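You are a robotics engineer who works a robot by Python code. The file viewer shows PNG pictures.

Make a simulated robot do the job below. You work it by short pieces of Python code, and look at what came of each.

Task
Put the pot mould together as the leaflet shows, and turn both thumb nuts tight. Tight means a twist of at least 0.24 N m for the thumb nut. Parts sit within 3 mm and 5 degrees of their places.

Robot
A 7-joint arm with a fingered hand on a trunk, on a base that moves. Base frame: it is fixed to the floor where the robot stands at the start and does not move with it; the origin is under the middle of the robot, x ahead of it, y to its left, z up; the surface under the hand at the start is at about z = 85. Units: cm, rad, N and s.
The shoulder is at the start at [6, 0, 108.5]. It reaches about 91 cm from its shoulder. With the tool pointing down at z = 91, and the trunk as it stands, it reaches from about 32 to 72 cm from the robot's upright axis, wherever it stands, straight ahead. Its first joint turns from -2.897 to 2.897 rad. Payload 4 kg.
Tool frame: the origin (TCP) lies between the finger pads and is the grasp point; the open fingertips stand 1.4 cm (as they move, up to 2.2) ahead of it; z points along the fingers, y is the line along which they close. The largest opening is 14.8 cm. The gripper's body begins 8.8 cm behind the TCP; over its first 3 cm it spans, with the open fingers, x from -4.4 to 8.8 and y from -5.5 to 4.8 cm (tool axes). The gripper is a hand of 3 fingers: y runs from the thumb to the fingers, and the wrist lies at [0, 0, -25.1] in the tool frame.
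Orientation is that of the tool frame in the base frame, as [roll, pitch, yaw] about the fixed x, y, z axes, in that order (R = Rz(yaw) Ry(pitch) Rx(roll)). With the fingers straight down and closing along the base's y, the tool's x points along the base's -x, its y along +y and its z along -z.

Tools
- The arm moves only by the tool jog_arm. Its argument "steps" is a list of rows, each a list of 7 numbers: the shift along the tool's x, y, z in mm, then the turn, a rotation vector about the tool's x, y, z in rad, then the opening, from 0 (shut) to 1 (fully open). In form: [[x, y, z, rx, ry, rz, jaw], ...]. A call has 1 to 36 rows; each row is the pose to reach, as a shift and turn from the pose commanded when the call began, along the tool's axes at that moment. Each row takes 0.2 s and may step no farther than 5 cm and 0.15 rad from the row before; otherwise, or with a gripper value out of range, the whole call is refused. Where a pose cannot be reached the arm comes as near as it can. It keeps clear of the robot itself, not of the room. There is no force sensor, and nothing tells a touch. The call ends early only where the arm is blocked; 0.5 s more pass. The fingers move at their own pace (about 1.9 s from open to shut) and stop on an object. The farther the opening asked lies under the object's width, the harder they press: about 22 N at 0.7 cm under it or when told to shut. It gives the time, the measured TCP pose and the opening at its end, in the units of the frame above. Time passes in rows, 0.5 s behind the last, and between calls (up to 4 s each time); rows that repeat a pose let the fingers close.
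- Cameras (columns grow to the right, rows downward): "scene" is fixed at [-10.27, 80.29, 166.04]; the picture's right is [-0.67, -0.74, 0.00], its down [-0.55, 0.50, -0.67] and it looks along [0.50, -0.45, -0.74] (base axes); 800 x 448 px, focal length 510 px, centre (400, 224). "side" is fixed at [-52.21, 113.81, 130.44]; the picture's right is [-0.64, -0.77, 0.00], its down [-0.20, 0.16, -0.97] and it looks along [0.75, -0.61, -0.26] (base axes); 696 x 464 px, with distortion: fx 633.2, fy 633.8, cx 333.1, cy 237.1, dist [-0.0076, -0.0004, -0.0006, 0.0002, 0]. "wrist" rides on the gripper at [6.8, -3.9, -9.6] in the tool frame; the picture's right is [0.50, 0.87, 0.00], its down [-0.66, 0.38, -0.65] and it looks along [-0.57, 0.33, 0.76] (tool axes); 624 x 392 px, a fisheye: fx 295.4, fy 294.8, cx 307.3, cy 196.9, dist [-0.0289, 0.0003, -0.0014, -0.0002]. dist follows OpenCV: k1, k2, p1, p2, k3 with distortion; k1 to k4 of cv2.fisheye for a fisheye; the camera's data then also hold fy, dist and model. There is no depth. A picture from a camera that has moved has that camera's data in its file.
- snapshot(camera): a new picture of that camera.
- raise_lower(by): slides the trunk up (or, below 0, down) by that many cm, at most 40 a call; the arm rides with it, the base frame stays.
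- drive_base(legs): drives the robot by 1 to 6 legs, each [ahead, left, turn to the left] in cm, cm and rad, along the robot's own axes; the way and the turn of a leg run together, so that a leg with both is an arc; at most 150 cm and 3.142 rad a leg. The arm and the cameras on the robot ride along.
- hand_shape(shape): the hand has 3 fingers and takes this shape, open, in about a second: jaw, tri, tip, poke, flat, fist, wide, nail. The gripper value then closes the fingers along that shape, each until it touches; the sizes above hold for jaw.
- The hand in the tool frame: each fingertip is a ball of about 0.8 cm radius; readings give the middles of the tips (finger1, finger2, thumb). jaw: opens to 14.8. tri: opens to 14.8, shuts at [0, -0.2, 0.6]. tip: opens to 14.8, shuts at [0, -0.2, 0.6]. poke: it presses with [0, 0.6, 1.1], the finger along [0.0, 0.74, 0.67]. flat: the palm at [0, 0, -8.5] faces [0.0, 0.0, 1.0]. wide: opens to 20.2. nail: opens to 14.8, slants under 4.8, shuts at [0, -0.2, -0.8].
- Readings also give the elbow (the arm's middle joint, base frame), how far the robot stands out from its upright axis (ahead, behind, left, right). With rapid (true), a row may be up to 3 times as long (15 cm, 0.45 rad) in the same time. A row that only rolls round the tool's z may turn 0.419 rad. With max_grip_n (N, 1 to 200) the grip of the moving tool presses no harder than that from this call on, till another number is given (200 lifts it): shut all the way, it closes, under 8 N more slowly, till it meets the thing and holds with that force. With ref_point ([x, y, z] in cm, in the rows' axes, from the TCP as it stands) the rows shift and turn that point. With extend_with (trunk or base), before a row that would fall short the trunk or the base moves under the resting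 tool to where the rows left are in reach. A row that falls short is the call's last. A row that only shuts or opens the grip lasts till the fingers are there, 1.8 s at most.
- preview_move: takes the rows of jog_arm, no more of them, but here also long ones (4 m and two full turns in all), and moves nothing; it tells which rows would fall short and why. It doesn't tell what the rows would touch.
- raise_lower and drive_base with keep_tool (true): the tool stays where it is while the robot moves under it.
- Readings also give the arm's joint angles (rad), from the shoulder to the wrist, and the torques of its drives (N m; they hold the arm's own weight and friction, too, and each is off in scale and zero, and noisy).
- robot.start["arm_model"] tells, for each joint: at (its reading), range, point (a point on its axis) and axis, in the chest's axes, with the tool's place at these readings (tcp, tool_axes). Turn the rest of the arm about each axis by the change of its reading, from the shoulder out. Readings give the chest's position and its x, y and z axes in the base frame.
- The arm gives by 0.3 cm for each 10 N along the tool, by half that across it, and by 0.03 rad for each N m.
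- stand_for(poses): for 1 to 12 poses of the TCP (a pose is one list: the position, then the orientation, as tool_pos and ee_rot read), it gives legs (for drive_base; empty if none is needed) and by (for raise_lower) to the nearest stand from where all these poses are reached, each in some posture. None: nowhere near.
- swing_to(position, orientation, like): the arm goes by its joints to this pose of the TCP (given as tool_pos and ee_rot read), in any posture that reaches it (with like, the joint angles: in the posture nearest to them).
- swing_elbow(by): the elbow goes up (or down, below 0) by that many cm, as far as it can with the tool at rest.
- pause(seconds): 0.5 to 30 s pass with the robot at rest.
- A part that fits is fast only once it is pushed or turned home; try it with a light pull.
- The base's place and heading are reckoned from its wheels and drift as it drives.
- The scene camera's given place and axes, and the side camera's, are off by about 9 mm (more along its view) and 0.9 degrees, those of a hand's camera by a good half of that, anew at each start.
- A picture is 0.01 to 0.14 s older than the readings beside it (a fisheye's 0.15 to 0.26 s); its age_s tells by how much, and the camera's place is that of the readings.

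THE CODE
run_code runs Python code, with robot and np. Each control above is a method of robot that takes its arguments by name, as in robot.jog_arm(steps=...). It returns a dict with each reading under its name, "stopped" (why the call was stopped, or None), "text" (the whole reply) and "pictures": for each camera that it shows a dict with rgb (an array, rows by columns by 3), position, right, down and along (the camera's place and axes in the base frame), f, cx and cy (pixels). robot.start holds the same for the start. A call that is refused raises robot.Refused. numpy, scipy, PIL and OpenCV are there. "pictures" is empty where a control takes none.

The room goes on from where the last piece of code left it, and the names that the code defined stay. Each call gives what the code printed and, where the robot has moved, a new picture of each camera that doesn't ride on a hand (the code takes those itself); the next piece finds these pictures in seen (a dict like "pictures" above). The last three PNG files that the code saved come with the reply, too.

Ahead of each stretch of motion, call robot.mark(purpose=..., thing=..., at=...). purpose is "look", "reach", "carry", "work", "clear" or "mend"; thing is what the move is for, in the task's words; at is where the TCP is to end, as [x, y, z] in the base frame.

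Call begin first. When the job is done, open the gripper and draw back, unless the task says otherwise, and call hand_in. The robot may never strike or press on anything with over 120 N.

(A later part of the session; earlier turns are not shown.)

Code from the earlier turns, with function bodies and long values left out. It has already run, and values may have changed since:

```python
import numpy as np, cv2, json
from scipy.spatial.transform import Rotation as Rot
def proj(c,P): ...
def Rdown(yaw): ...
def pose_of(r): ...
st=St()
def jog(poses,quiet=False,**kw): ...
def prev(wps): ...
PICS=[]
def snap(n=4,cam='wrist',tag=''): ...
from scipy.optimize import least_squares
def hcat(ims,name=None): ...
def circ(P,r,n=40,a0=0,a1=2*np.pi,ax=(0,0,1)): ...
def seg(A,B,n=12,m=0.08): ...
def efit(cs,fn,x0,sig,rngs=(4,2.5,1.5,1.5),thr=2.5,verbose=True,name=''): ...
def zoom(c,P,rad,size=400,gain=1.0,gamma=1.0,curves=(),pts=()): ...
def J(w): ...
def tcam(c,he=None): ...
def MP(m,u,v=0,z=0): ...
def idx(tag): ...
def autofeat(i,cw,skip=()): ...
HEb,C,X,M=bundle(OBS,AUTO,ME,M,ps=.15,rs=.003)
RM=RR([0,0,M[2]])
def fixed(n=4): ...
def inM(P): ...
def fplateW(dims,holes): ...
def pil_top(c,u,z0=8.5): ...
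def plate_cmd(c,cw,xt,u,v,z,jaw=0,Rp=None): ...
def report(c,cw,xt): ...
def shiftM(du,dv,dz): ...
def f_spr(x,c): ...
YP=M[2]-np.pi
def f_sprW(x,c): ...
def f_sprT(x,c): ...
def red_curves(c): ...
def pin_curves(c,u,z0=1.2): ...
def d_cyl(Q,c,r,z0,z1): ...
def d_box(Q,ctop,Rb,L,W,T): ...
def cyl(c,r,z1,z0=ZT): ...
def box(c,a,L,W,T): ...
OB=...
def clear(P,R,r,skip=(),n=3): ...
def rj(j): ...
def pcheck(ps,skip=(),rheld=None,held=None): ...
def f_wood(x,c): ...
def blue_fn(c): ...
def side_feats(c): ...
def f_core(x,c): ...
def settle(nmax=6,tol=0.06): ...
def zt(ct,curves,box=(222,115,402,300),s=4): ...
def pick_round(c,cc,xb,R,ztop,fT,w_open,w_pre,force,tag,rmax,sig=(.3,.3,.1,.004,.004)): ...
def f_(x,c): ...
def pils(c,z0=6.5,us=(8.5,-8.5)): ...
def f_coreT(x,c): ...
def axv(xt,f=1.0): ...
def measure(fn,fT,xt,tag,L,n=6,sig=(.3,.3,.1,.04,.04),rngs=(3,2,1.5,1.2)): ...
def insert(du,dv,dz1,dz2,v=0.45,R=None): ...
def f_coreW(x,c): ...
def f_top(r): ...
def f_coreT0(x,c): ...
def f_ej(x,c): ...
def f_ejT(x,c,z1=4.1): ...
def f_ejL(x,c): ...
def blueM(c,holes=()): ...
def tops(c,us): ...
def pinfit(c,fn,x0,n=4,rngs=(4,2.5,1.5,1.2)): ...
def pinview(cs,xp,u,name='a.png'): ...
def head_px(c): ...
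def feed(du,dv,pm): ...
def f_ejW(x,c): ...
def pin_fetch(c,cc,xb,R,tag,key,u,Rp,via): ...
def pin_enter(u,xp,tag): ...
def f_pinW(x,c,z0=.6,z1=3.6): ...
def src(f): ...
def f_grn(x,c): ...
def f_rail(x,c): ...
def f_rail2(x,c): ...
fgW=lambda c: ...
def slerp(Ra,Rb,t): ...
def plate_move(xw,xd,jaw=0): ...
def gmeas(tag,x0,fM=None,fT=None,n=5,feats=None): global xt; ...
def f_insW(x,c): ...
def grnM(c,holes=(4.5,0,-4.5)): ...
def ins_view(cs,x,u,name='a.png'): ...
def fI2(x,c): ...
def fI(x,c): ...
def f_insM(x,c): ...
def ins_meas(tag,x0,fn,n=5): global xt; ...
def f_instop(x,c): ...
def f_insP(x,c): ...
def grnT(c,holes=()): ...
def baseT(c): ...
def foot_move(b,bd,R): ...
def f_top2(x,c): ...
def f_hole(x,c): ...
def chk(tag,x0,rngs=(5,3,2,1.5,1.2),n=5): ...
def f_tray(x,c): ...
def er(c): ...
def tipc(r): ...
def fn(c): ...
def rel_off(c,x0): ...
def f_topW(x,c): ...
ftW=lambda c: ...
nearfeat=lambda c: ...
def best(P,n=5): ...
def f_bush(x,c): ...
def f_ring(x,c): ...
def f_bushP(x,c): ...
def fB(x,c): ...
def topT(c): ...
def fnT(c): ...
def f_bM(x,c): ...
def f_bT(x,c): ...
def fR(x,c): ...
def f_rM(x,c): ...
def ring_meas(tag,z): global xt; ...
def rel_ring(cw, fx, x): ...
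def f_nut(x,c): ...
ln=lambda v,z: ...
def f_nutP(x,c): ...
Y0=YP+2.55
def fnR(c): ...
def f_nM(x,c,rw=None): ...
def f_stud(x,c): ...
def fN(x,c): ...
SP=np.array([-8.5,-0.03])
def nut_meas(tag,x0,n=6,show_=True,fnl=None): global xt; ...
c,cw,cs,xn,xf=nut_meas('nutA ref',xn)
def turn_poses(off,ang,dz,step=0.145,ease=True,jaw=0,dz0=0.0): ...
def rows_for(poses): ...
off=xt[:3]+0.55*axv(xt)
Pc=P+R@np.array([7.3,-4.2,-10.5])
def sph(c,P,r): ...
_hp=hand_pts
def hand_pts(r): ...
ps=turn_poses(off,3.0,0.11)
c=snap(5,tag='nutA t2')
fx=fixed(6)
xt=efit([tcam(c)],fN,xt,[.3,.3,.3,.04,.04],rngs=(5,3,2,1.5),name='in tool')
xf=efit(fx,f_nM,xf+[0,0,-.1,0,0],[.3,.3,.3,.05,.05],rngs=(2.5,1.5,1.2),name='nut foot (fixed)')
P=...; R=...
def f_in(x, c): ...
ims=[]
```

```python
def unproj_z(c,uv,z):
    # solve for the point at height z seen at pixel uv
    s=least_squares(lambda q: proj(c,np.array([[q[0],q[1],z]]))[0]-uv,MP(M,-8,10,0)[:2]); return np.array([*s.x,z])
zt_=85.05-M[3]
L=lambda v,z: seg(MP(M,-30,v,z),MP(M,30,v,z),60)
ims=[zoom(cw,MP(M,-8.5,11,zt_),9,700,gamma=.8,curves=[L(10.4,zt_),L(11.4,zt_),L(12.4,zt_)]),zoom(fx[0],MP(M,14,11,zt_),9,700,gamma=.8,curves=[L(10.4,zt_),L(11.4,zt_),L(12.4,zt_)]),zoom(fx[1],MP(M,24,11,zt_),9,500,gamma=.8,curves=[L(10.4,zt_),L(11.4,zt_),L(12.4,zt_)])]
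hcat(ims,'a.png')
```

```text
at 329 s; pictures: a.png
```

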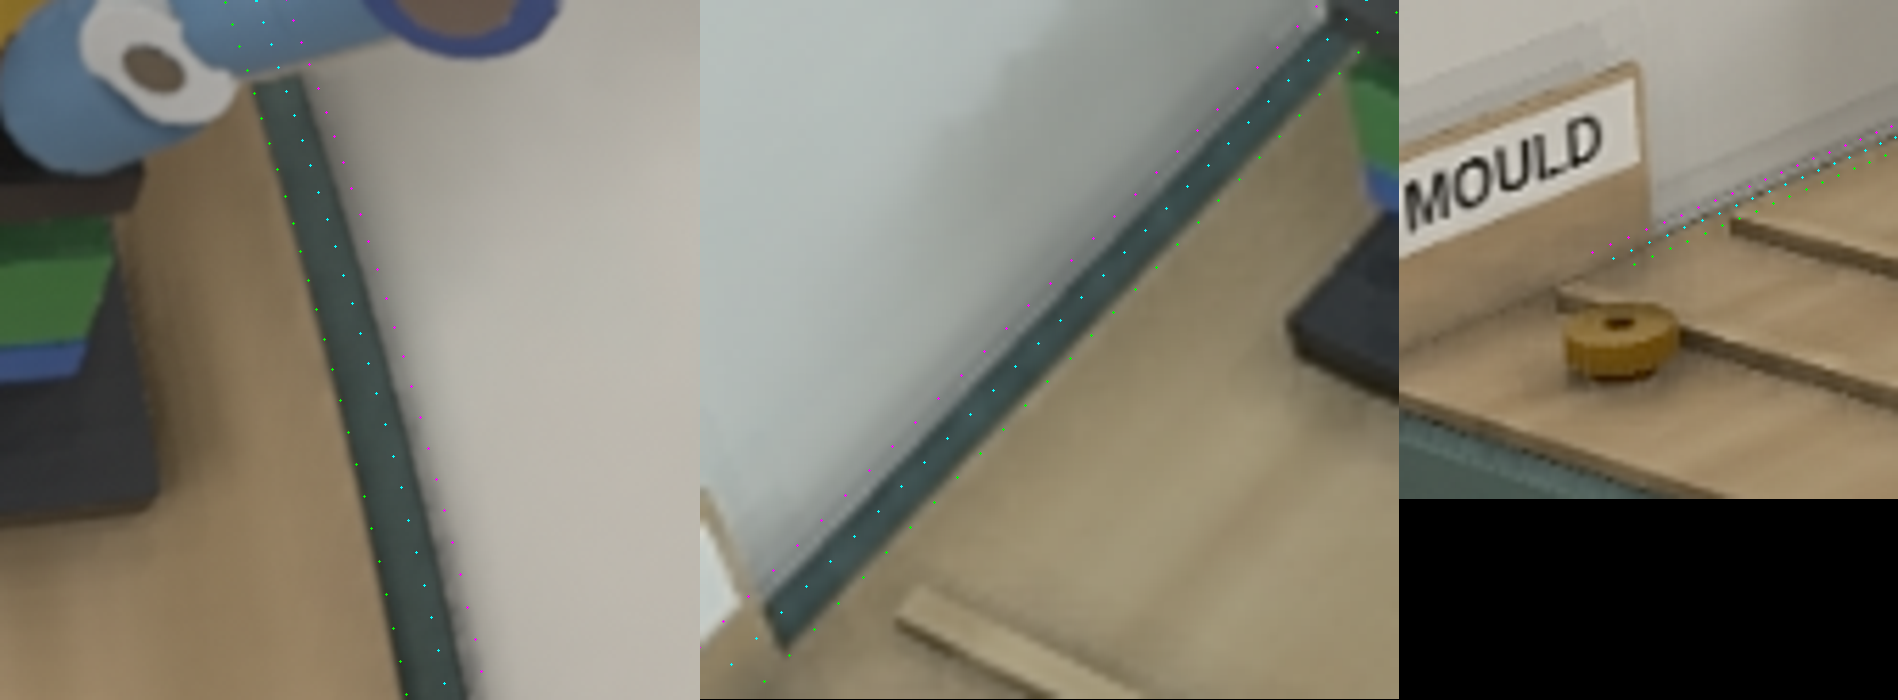

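```python
_w=OB['wall']; OB['wall']=lambda Q,_w=_w: _w(Q)+0.45
def roll_poses(P0,P1,y0,y1,step,jaw,ease=True):
    n=int(np.ceil(abs(y1-y0)/step+(1 if ease else 0))); w=np.ones(n)
    if ease and n>2: w[0]=.5; w[-1]=.5
    s=np.cumsum(w)/w.sum()
    return [(np.asarray(P0)*(1-t)+np.asarray(P1)*t,Rdown(y0+(y1-y0)*t),jaw) for t in s]
yaw=Y0-3.9
print(Rot.from_matrix(Rdown(yaw).T@st.R).as_rotvec())
PA=lambda z: MP(M,SP[0],SP[1],z)
JO=J(5.0); YS=YP+2.5
ps=[(st.p+[0,0,.1],st.R,JO),(PA(12.68),Rdown(yaw),JO)]+roll_poses(PA(12.68),PA(12.66),yaw,YS,0.4,JO)
print(len(ps)); pcheck(ps,skip=('nutA','topM','pilR'))
r=prev(ps)
```

```text
[-0.01 -0.05  0.  ]
13
clearance [(1.24, 'ringM'), (1.39, 'iR'), (2.05, 'bushM'), (2.56, 'grnM'), (2.71, 'wall')]
every row is in reach
fingertips at the last pose, as now bent (base frame): [[53.6, 29.6, 99.5], [54.5, 33.5, 99.5], [56.9, 30.3, 99.6]]
at 329 s; pictures: scene, side
```

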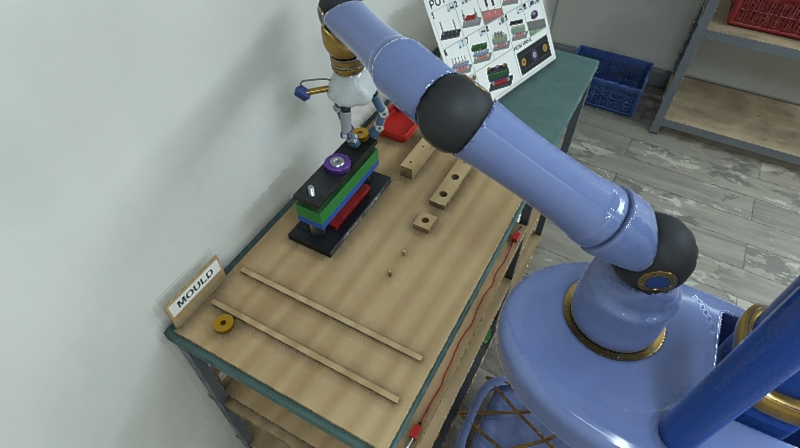

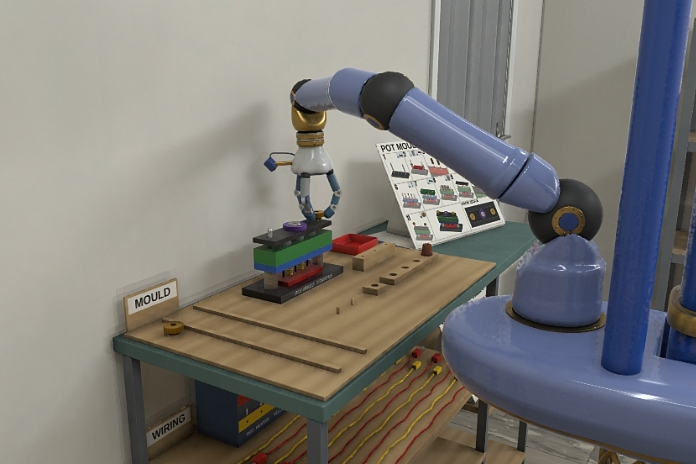

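```python
robot.mark(purpose='work',thing='thumb nut',at=[float(v) for v in PA(12.66)])
ps[0]=(st.p,st.R,JO)
r=jog(ps)
c=snap(5,tag='nutA w1'); fx=fixed(6); ct=tcam(c)
xt=efit([ct],fN,[0,.1,.1,0,0],[.3,.3,.3,.01,.01],rngs=(8,5,3,2,1.5),name='in tool')
xf=efit(fx,f_nM,xf,[.3,.3,.3,.02,.02],rngs=(2.5,1.5,1.2),name='nut foot (fixed)')
hcat([zt(ct,fN(xt,ct))]+[zoom(q,MP(M,SP[0],0,12.2),3.8,560,gamma=.7,curves=f_nM(xf,q)) for q in fx],'b.png')
print(inM(pose_of(r)[0]), r['elbow'])
```

```text
{'time_s': 332.8, 'tool_pos': [55.06, 30.88, 99.99], 'ee_rot': [3.141, -0.009, -1.881], 'grip_width': 4.97, 'fingertips': [[2.9, 1.62, 0.54], [-2.85, 1.64, 0.63], [0.01, -3.21, 0.61]], 'joint angles': [-0.003, 0.724, -0.407, 1.208, 0.271, 1.265, -2.875], 'joint torques': [-0.48, -16.53, -2.41, -5.81, 0.0, -0.09, 0.08]} 
in tool [-0.172, -0.046, -0.099, -0.004, -0.003] n 84 med px 0.27
nut foot (fixed) [-8.614, 0.1, 11.15, 0.021, 0.004] n 85 med px 0.19
[-8.51 -0.18 12.63] [23.44, 31.63, 131.51]
at 333 s; pictures: scene, side, b.png
```

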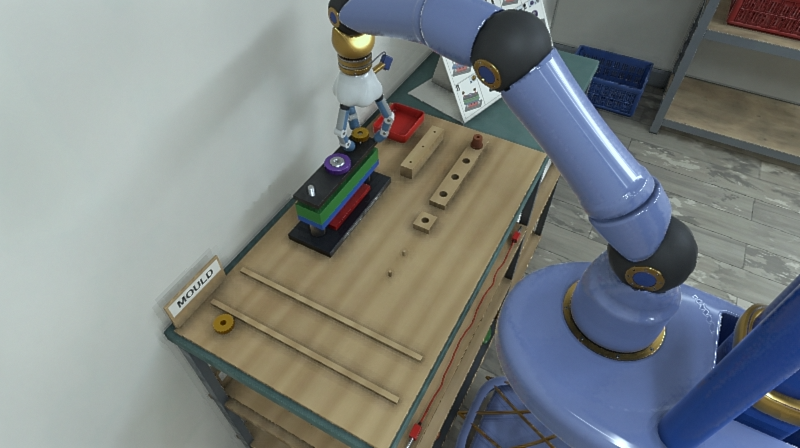

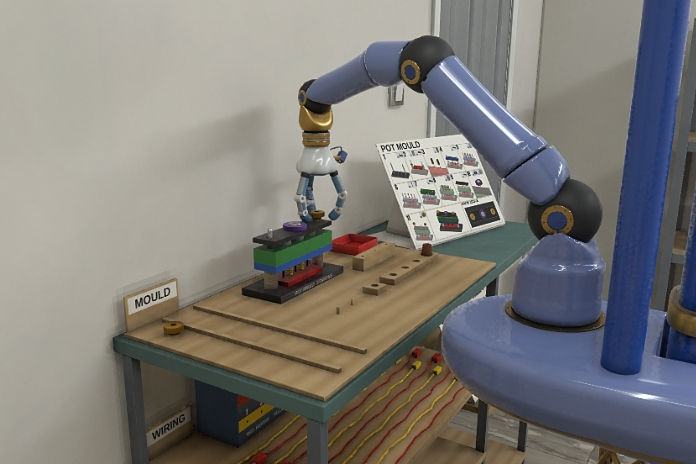

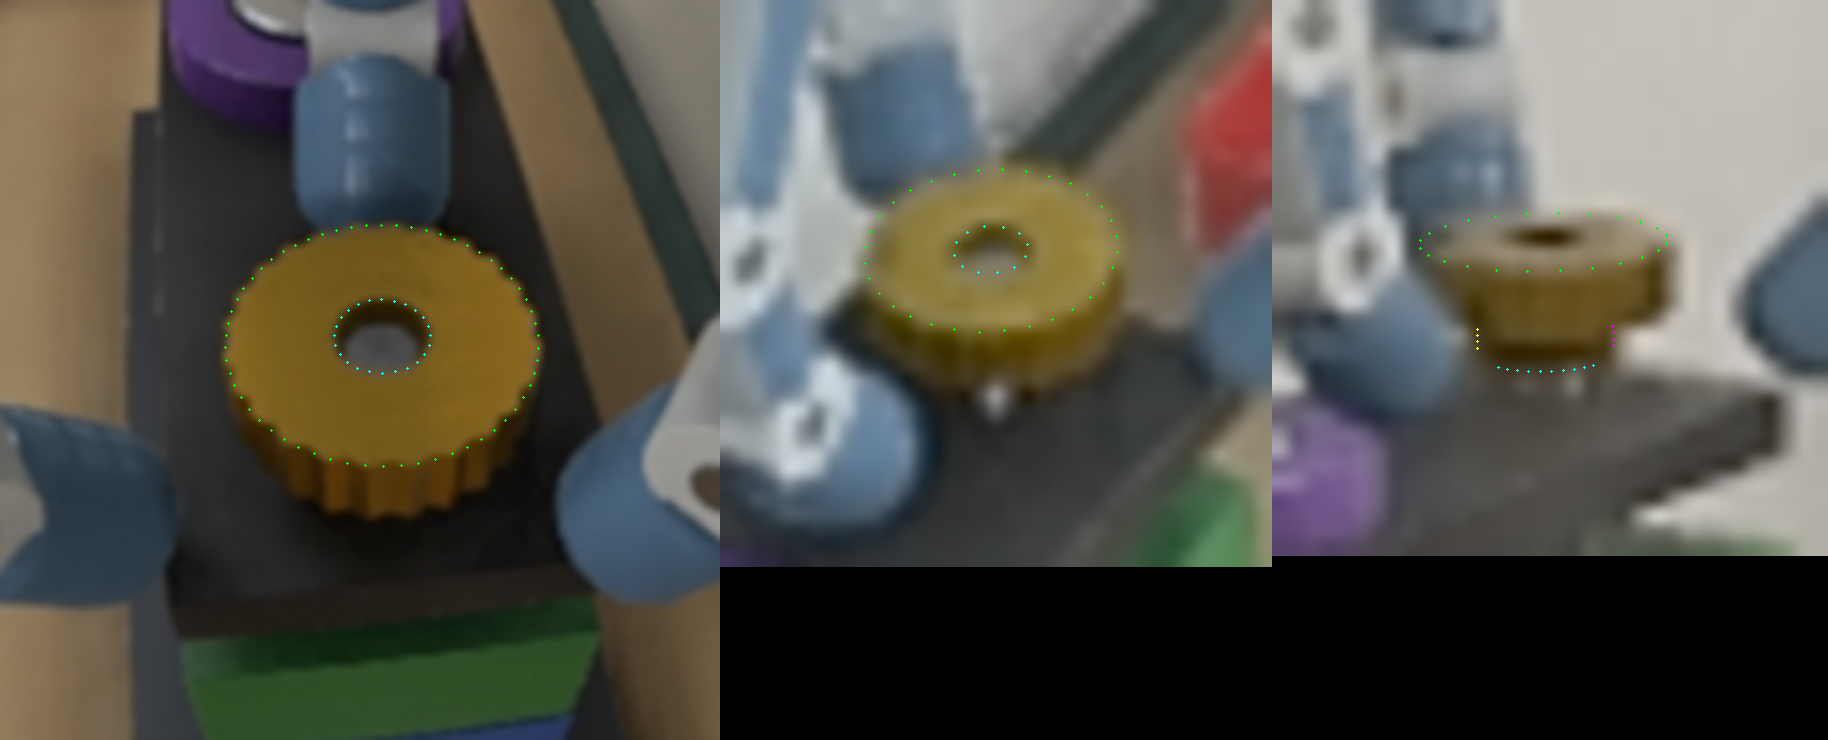

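```python
def in_depth(c,xt_,name='a.png'):
    ct=tcam(c); a=axv(xt_)/np.linalg.norm(axv(xt_))
    return zoom(ct,xt_[:3],1.0,500,gamma=.7,curves=[circ(xt_[:3]+a*d,.52,40,ax=a) for d in(0,.2,.4)])
PA=lambda z: MP(M,SP[0],SP[1]+.03,z)
ps=[(PA(12.67),st.R,J(3.9)),(PA(12.67),st.R,0.0),(PA(12.67),st.R,0.0)]+roll_poses(PA(12.66),PA(12.46),YS,YS-6.0,0.3,0.0)
print(len(ps)); assert pcheck(ps,skip=('nutA','topM','pilR'))>0.9
pv=robot.preview_move(steps=rows_for(ps)); print(pv['text'])
assert 'every row' in pv['text']
r=jog(ps,max_grip_n=14)
c=snap(5,tag='nutA t3'); fx=fixed(6); ct=tcam(c)
xt=efit([ct],fN,[0,.1,-.1,0,0],[.3,.3,.3,.01,.01],rngs=(8,5,3,2,1.5),name='in tool')
xf=efit(fx,f_nM,xf+[0,0,-.2,0,0],[.3,.3,.3,.02,.02],rngs=(2.5,1.5,1.2),name='nut foot (fixed)')
hcat([zt(ct,fN(xt,ct))]+[zoom(q,MP(M,SP[0],0,12.2),3.8,560,gamma=.7,curves=f_nM(xf,q)) for q in fx],'b.png'); in_depth(c,xt).save('a.png')
print(inM(pose_of(r)[0]), r['elbow'])
```

```text
24
clearance [(1.39, 'ringM'), (1.45, 'wall'), (1.61, 'iR'), (2.21, 'bushM'), (2.61, 'grnM')]
every row is in reach
fingertips at the last pose, as now bent (base frame): [[53.4, 28.1, 99.2], [53.6, 33.9, 99.2], [58.4, 30.8, 99.2]]
{'time_s': 338.7, 'tool_pos': [55.21, 30.84, 99.84], 'ee_rot': [-3.139, -0.003, -1.604], 'grip_width': 2.92, 'fingertips': [[1.78, 1.07, 0.52], [-1.92, 1.14, 0.59], [-0.03, -2.23, 0.55]], 'joint angles': [-0.386, 1.134, -1.431, 1.215, 1.114, 1.597, 2.721], 'joint torques': [-0.81, -16.56, -6.16, -2.63, 0.26, 0.28, 0.06]} 
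in tool [-0.159, 0.017, -0.108, 0.003, -0.005] n 84 med px 0.27
nut foot (fixed) [-8.66, 0.013, 10.973, 0.029, 0.018] n 83 med px 0.21
[-8.59 -0.05 12.48] [24.63, 42.6, 122.33]
at 339 s; pictures: scene, side, b.png, a.png
```

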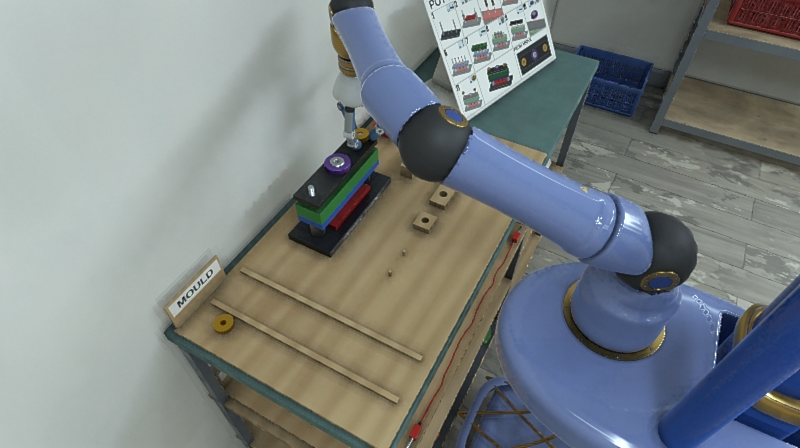

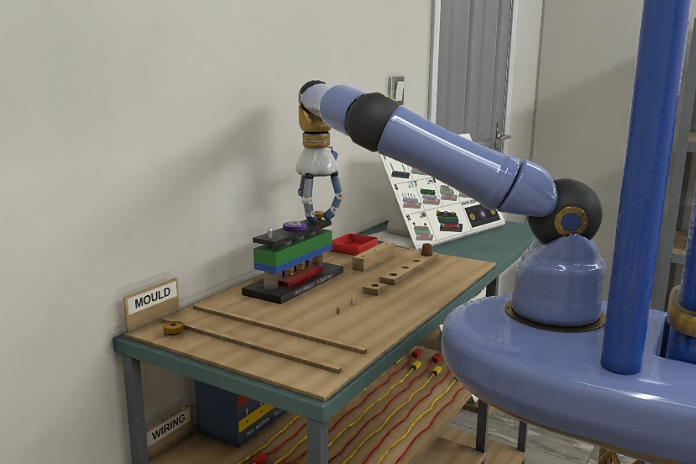

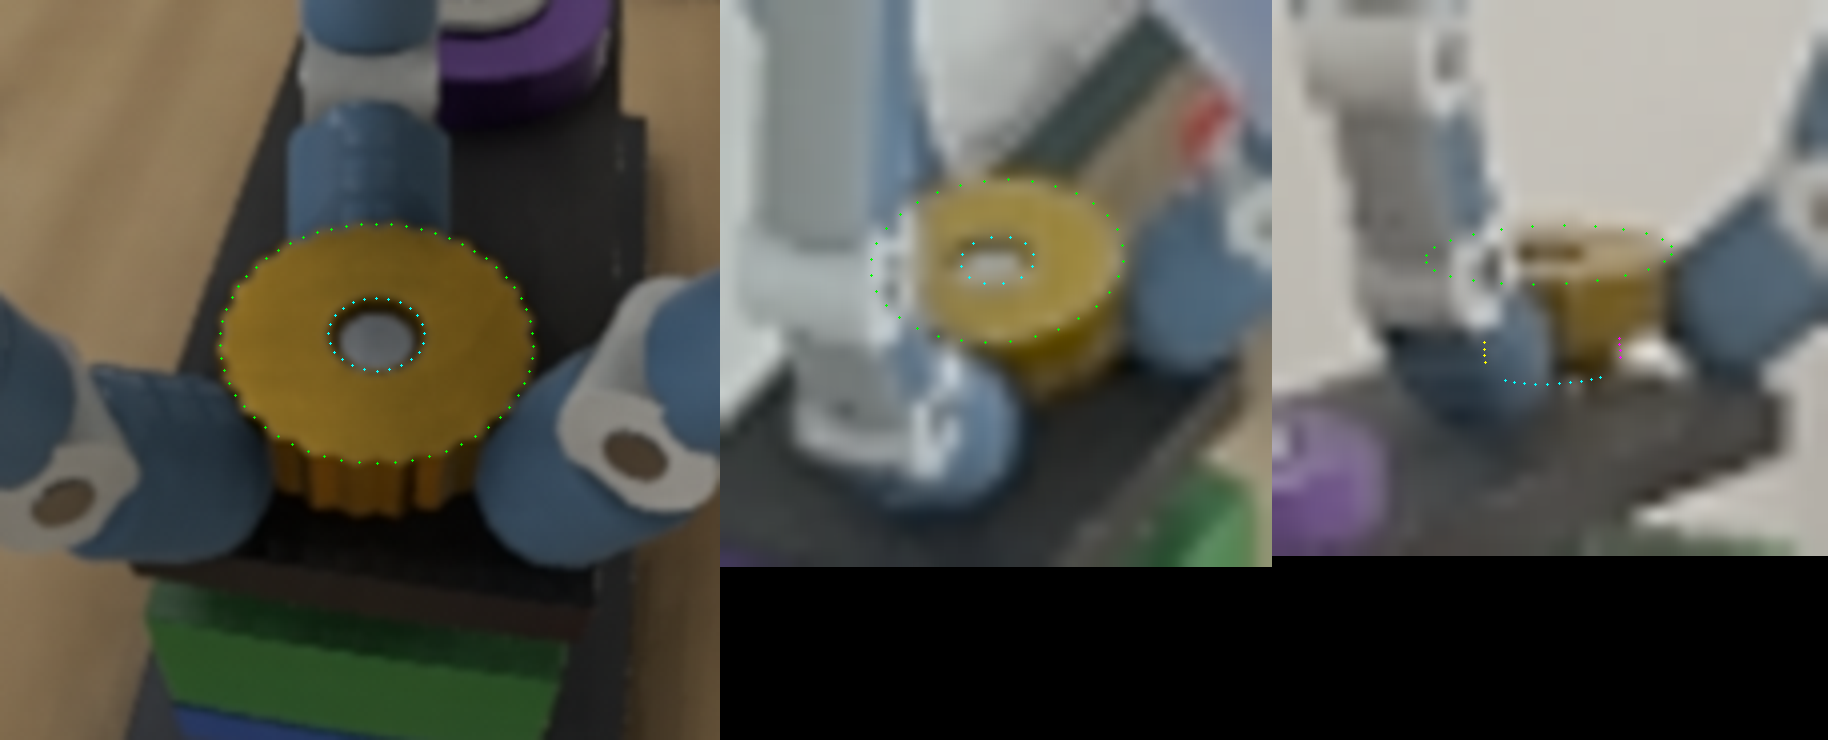

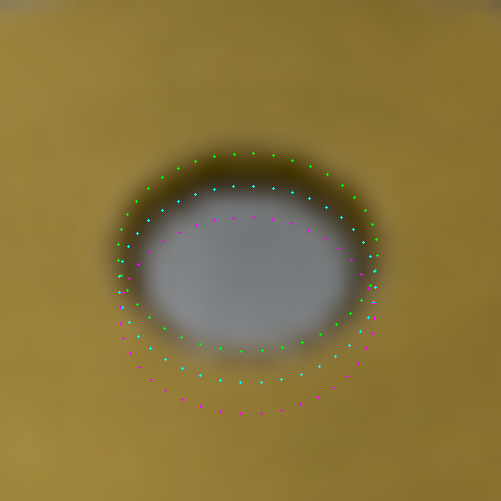

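```python
JO=J(4.8)
def wind_back(z,y0,y1,tag):
    global xt,xf,c,fx
    ps=[(st.p,st.R,JO)]+roll_poses(st.p,PA(z),y0,y1,0.4,JO)
    assert pcheck(ps,skip=('nutA','nutB','topM','pilR','pilL'))>0.9
    pv=robot.preview_move(steps=rows_for(ps)); assert 'every row' in pv['text'],pv['text']
    r=jog(ps); look_nut(tag); return r
def look_nut(tag,dz=0):
    global xt,xf,c,fx
    c=snap(5,tag=tag); fx=fixed(8); ct=tcam(c)
    xt=efit([ct],fN,[-.1,0,xt[2],0,0],[.3,.3,.3,.01,.01],rngs=(8,5,3,2,1.5),name='in tool')
    xf=efit(fx,f_nM,xf+[0,0,dz,0,0],[.3,.3,.3,.01,.01],rngs=(2.5,1.5,1.2),name='nut foot (fixed)')
    P,R=pose_of(st.last); print('tcp',inM(P),'nut top',inM(P+R@xt[:3]))
    hcat([zt(ct,fN(xt,ct))]+[zoom(q,MP(M,SP[0],0,12.0),3.2,560,gamma=.6,curves=f_nM(xf,q)[:1]) for q in fx],'b.png'); in_depth(c,xt).save('a.png')
xf[3:]=0
r=wind_back(12.57,YS-6.0,YS,'nutA w2')
```

```text
clearance [(1.21, 'ringM'), (1.41, 'iR'), (1.45, 'wall'), (2.04, 'bushM'), (2.61, 'grnM')]
{'time_s': 343.6, 'tool_pos': [55.09, 30.89, 99.93], 'ee_rot': [3.141, -0.001, -1.879], 'grip_width': 4.67, 'fingertips': [[2.74, 1.56, 0.69], [-2.65, 1.64, 0.66], [0.0, -3.17, 0.61]], 'joint angles': [-0.014, 0.726, -0.424, 1.211, 0.29, 1.262, -2.887], 'joint torques': [0.13, -16.18, -2.25, -6.36, 0.09, -0.08, 0.08]} 
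in tool [-0.116, -0.111, -0.077, 0.005, -0.008] n 84 med px 0.24
nut foot (fixed) [-8.496, 0.076, 11.045, 0.009, -0.006] n 85 med px 0.18
tcp [-8.51 -0.15 12.57] nut top [-8.48  0.01 12.65]
at 344 s; pictures: scene, side, b.png, a.png
```

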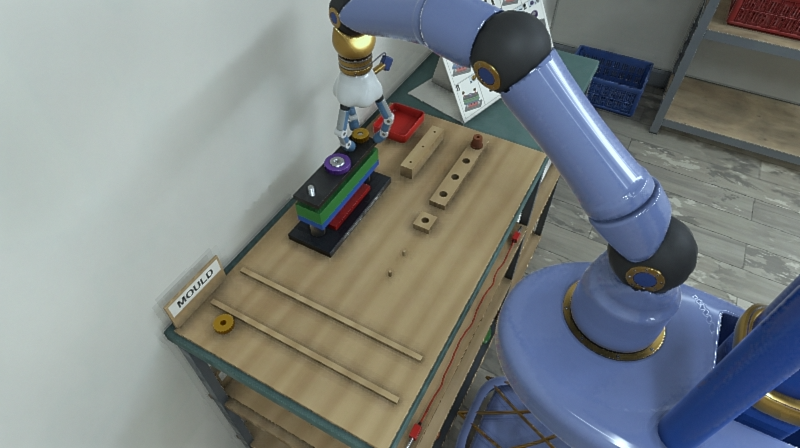

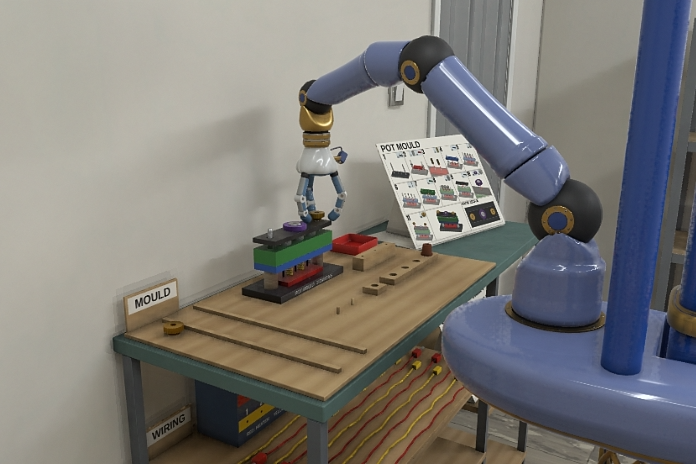

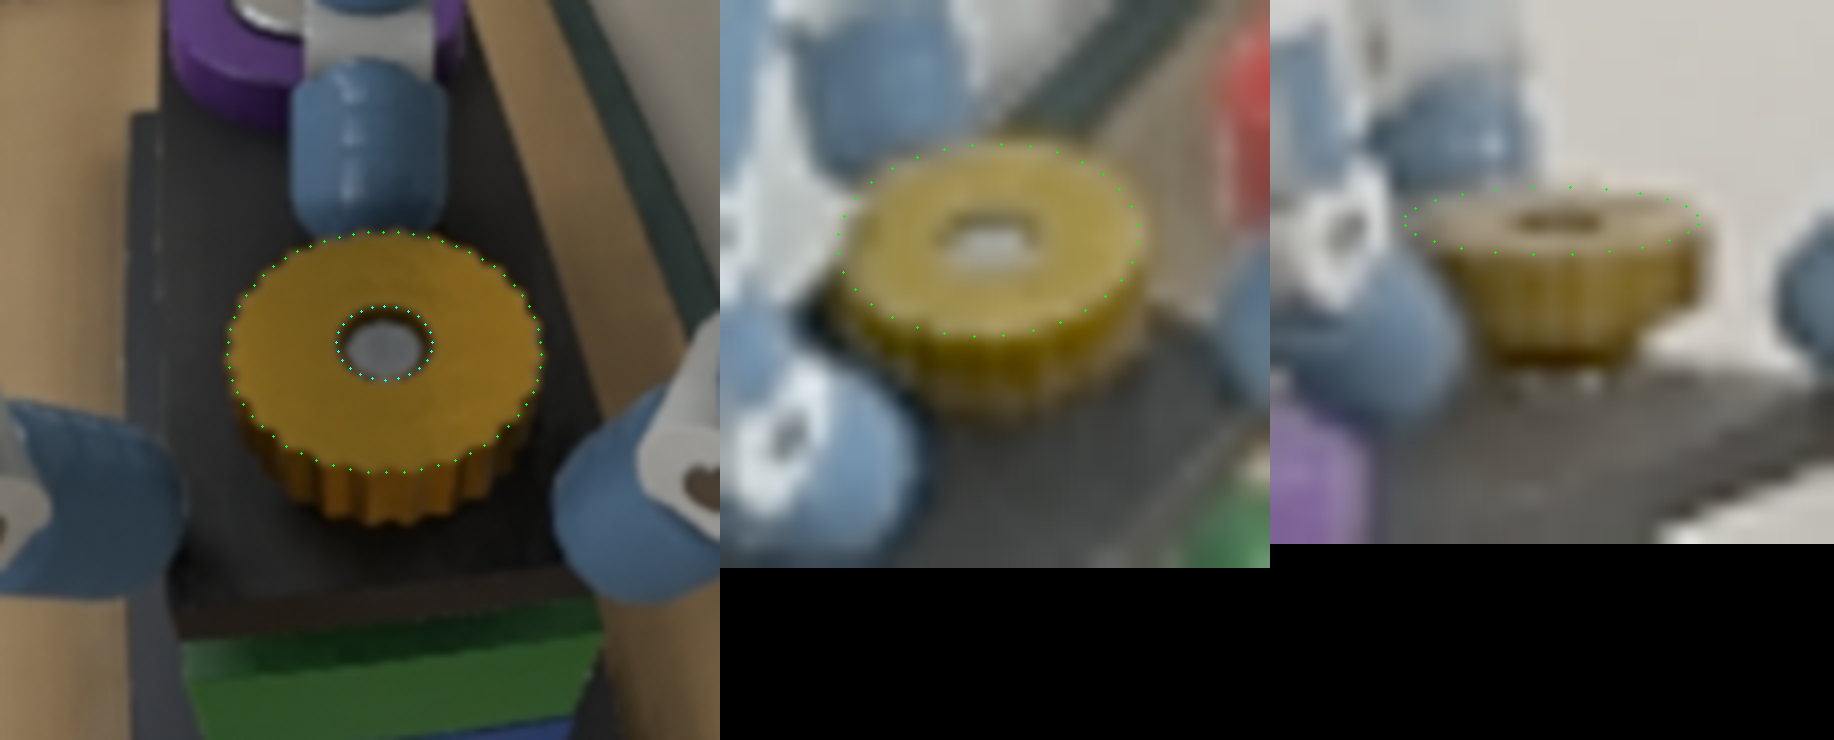

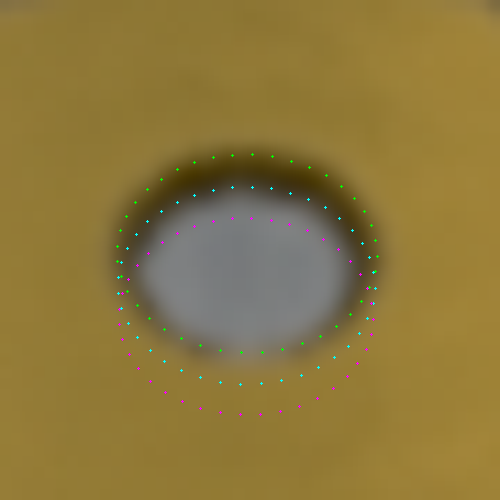

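```python
def stroke(z0,z1,ang,force=14,step=0.3,y0=None):
    y0=YS if y0 is None else y0
    ps=[(PA(z0),st.R,J(3.9)),(PA(z0),st.R,0.0),(PA(z0),st.R,0.0)]+roll_poses(PA(z0),PA(z1),y0,y0-ang,step,0.0)
    assert pcheck(ps,skip=('nutA','nutB','topM','pilR','pilL'))>0.9
    pv=robot.preview_move(steps=rows_for(ps)); assert 'every row' in pv['text'],pv['text']
    return jog(ps,max_grip_n=force)
robot.mark(purpose='work',thing='thumb nut',at=[float(v) for v in PA(12.45)])
r=stroke(12.58,12.45,6.0)
if r['joint torques'][6]<0.17 and not r['stopped']:
    r=wind_back(12.52,YS-6.0,YS,'nutA w3')
else: look_nut('nutA t4',-.15)
```

```text
clearance [(1.36, 'ringM'), (1.45, 'wall'), (1.52, 'iR'), (2.2, 'bushM'), (2.6, 'grnM')]
{'time_s': 349.6, 'tool_pos': [55.18, 30.87, 99.8], 'ee_rot': [3.14, 0.0, -1.6], 'grip_width': 3.63, 'fingertips': [[1.84, 1.13, 0.42], [-1.85, 1.12, 0.4], [0.0, -2.32, 0.49]], 'joint angles': [-0.386, 1.14, -1.433, 1.215, 1.121, 1.6, 2.712], 'joint torques': [0.1, -17.87, -7.32, -3.36, 0.2, -0.2, 0.05]} 
clearance [(1.19, 'ringM'), (1.4, 'iR'), (1.45, 'wall'), (2.01, 'bushM'), (2.6, 'grnM')]
{'time_s': 354.3, 'tool_pos': [55.2, 30.88, 99.87], 'ee_rot': [3.14, -0.004, -1.882], 'grip_width': 4.78, 'fingertips': [[2.68, 1.57, 0.64], [-2.69, 1.62, 0.62], [-0.01, -3.2, 0.59]], 'joint angles': [-0.01, 0.728, -0.422, 1.21, 0.288, 1.265, -2.883], 'joint torques': [-0.41, -16.81, -2.61, -5.89, 0.07, -0.07, 0.1]} 
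in tool [-0.162, -0.011, 0.036, 0.002, -0.009] n 84 med px 0.25
nut foot (fixed) [-8.521, 0.087, 10.892, 0.007, -0.005] n 85 med px 0.23
tcp [-8.55 -0.05 12.51] nut top [-8.43  0.06 12.48]
at 354 s; pictures: scene, side, b.png, a.png
```

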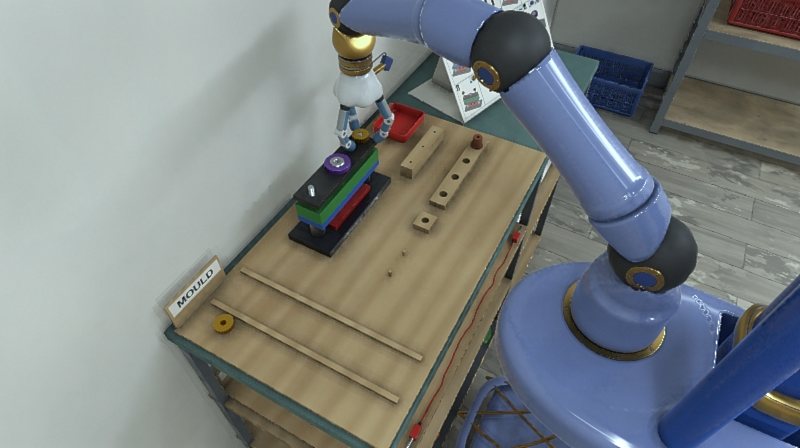

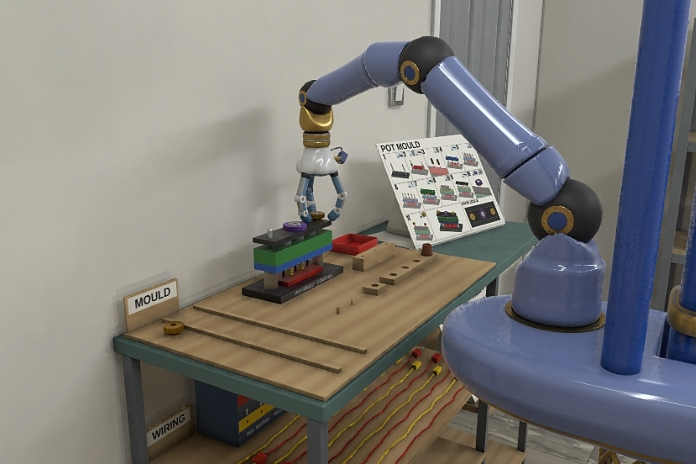

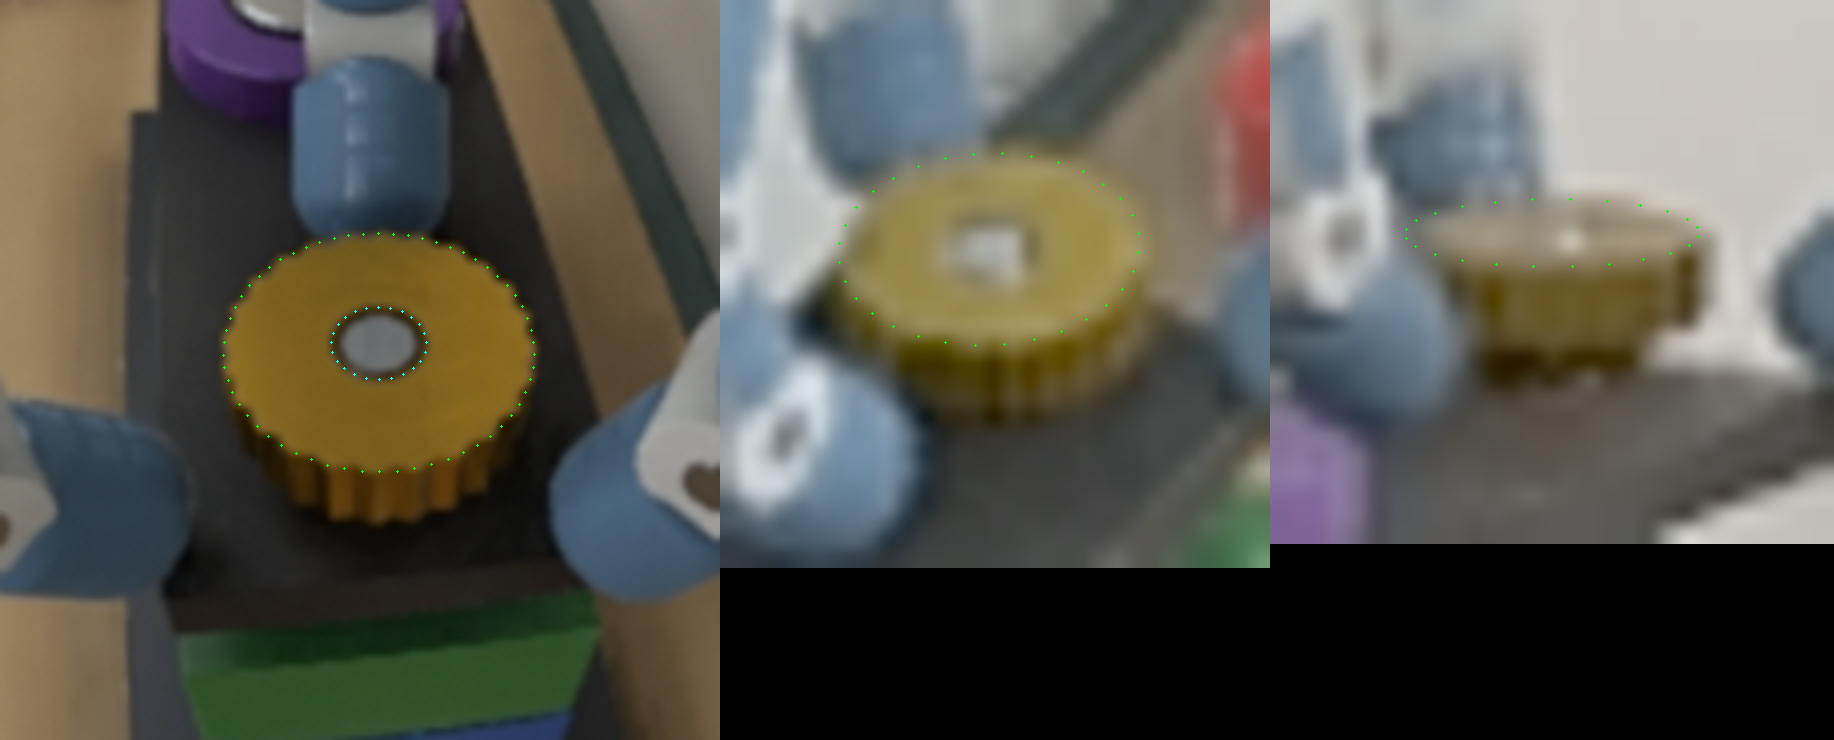

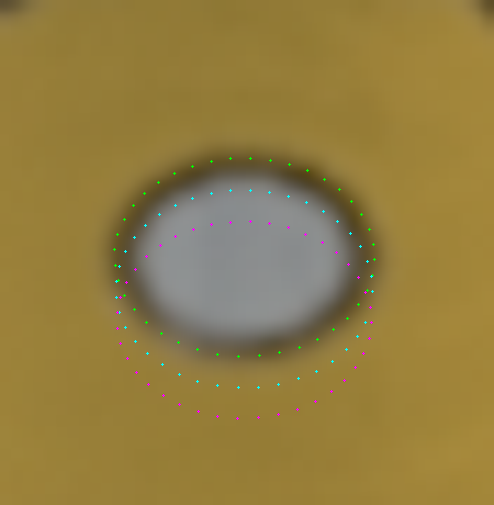

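```python
r=stroke(12.52,12.42,6.0)
if r['joint torques'][6]<0.17 and not r['stopped']:
    r=wind_back(12.46,YS-6.0,YS,'nutA w4')
else: look_nut('nutA t5',-.15)
```

```text
clearance [(1.33, 'ringM'), (1.45, 'wall'), (1.47, 'iR'), (2.17, 'bushM'), (2.57, 'grnM')]
{'time_s': 360.2, 'tool_pos': [55.23, 31.0, 99.83], 'ee_rot': [-3.142, -0.001, -1.604], 'grip_width': 3.56, 'fingertips': [[1.93, 1.0, 0.41], [-1.99, 1.11, 0.36], [-0.08, -2.31, 0.48]], 'joint angles': [-0.386, 1.138, -1.435, 1.213, 1.117, 1.6, 2.719], 'joint torques': [-0.22, -18.05, -7.76, -3.41, 0.33, -0.33, 0.0]} 
clearance [(1.15, 'ringM'), (1.37, 'iR'), (1.45, 'wall'), (1.99, 'bushM'), (2.57, 'grnM')]
{'time_s': 364.9, 'tool_pos': [55.2, 31.01, 99.88], 'ee_rot': [3.139, -0.003, -1.883], 'grip_width': 4.69, 'fingertips': [[2.69, 1.6, 0.57], [-2.68, 1.53, 0.54], [-0.02, -3.16, 0.6]], 'joint angles': [-0.016, 0.731, -0.429, 1.211, 0.293, 1.26, -2.885], 'joint torques': [-0.14, -15.83, -1.94, -6.15, -0.04, 0.06, 0.02]} 
in tool [-0.173, -0.026, 0.188, -0.001, -0.005] n 84 med px 0.38
nut foot (fixed) [-8.56, 0.127, 10.708, 0.012, -0.009] n 81 med px 0.22
tcp [-8.43 -0.   12.52] nut top [-8.3   0.12 12.33]
at 365 s; pictures: scene, side, b.png, a.png
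```

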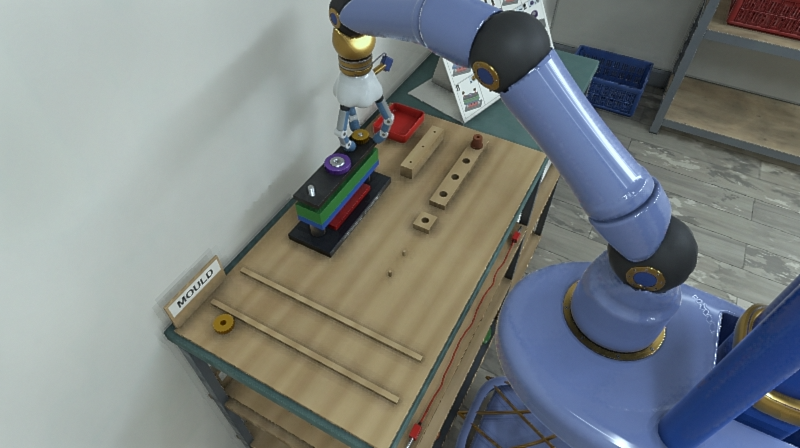

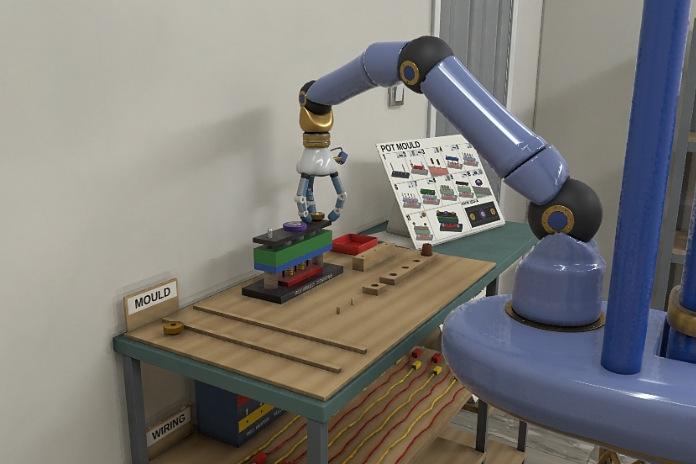

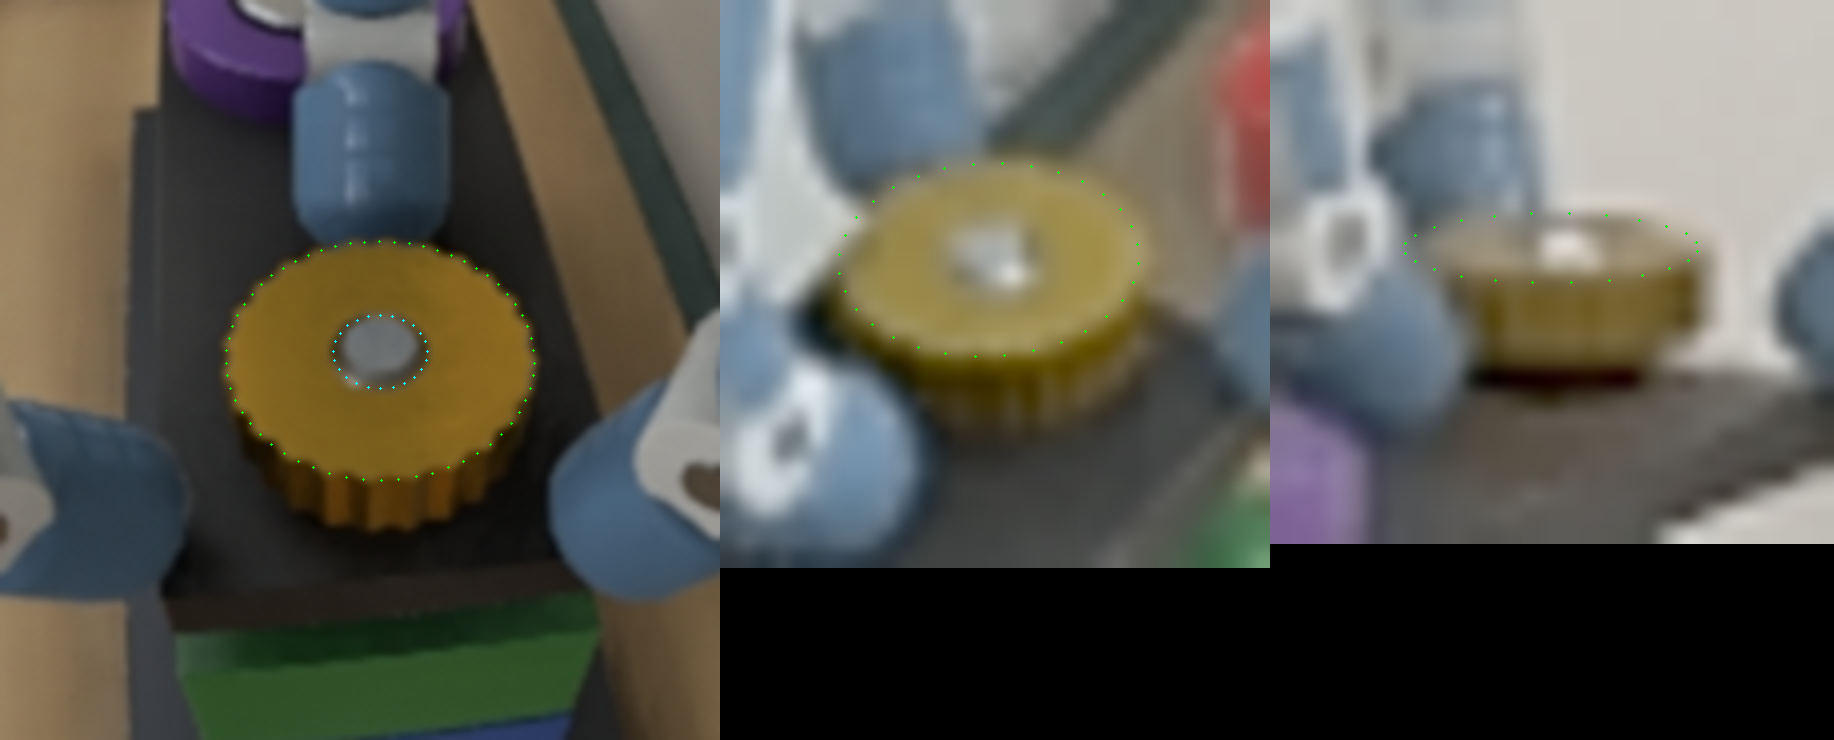

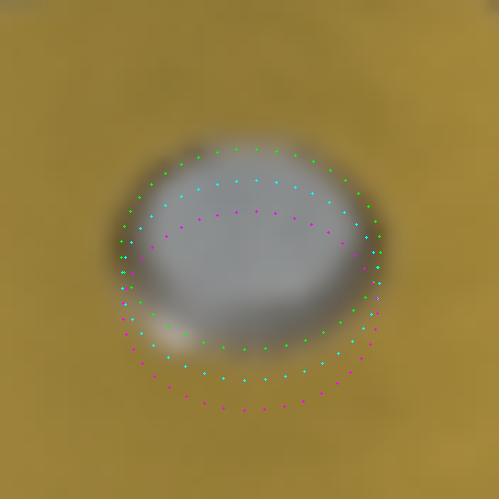

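```python
robot.mark(purpose='work',thing='thumb nut',at=[float(v) for v in PA(12.42)])
r=stroke(12.43,12.42,1.4,force=18,step=0.25); yaw=YS-1.4
def tq(r): return r['joint torques'][6]
def more(a,step=0.17):
    global yaw
    r=jog(roll_poses(st.p,st.p,yaw,yaw-a,step,0.0,ease=False),quiet=True); yaw-=a
    print('turned %.2f'%(YS-yaw),'j7 torque',tq(r),'j2',r['joint torques'][1],'tips',r['fingertips'],'yaw err %.3f'%Rot.from_matrix(st.R.T@pose_of(r)[1]).as_rotvec()[2]); return r
while tq(r)<0.16 and YS-yaw<5.5: r=more(0.5)
look_nut('nutA t6')
```

```text
clearance [(1.28, 'ringM'), (1.38, 'iR'), (2.13, 'bushM'), (2.57, 'grnM'), (2.98, 'cR')]
{'time_s': 368.0, 'tool_pos': [55.15, 31.05, 99.61], 'ee_rot': [3.141, -0.002, 2.996], 'grip_width': 3.64, 'fingertips': [[1.78, 1.03, 0.42], [-1.87, 1.08, 0.44], [-0.06, -2.28, 0.44]], 'joint angles': [-0.166, 0.798, -0.719, 1.215, 0.511, 1.309, -1.602], 'joint torques': [0.97, -17.17, -5.19, -5.39, -0.59, 0.38, 0.1]} 
turned 1.90 j7 torque 0.13 j2 -16.45 tips [[1.78, 1.03, 0.42], [-1.87, 1.08, 0.44], [-0.06, -2.28, 0.44]] yaw err 0.004
turned 2.40 j7 torque 0.08 j2 -16.33 tips [[1.76, 1.09, 0.4], [-1.9, 1.25, 0.45], [0.02, -2.21, 0.39]] yaw err 0.001
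turned 2.90 j7 torque 0.06 j2 -16.3 tips [[1.76, 1.09, 0.4], [-1.93, 1.12, 0.36], [0.02, -2.21, 0.39]] yaw err 0.003
turned 3.40 j7 torque 0.07 j2 -16.75 tips [[1.76, 1.09, 0.4], [-1.93, 1.12, 0.36], [0.02, -2.21, 0.39]] yaw err -0.002
turned 3.90 j7 torque 0.08 j2 -16.54 tips [[1.76, 1.09, 0.4], [-1.93, 1.12, 0.36], [0.02, -2.21, 0.39]] yaw err -0.002
turned 4.40 j7 torque 0.12 j2 -16.7 tips [[1.76, 1.09, 0.4], [-1.75, 1.07, 0.36], [0.01, -2.32, 0.35]] yaw err -0.001
turned 4.90 j7 torque 0.18 j2 -17.62 tips [[1.76, 1.09, 0.4], [-1.88, 1.06, 0.46], [0.01, -2.32, 0.35]] yaw err 0.004
in tool [-0.16, 0.015, 0.221, -0.003, -0.005] n 72 med px 0.40
nut foot (fixed) [-8.517, -0.015, 10.603, 0.002, -0.009] n 84 med px 0.21
tcp [-8.54 -0.11 12.17] nut top [-8.43 -0.22 11.95]
at 375 s; pictures: scene, side, b.png, a.png
```

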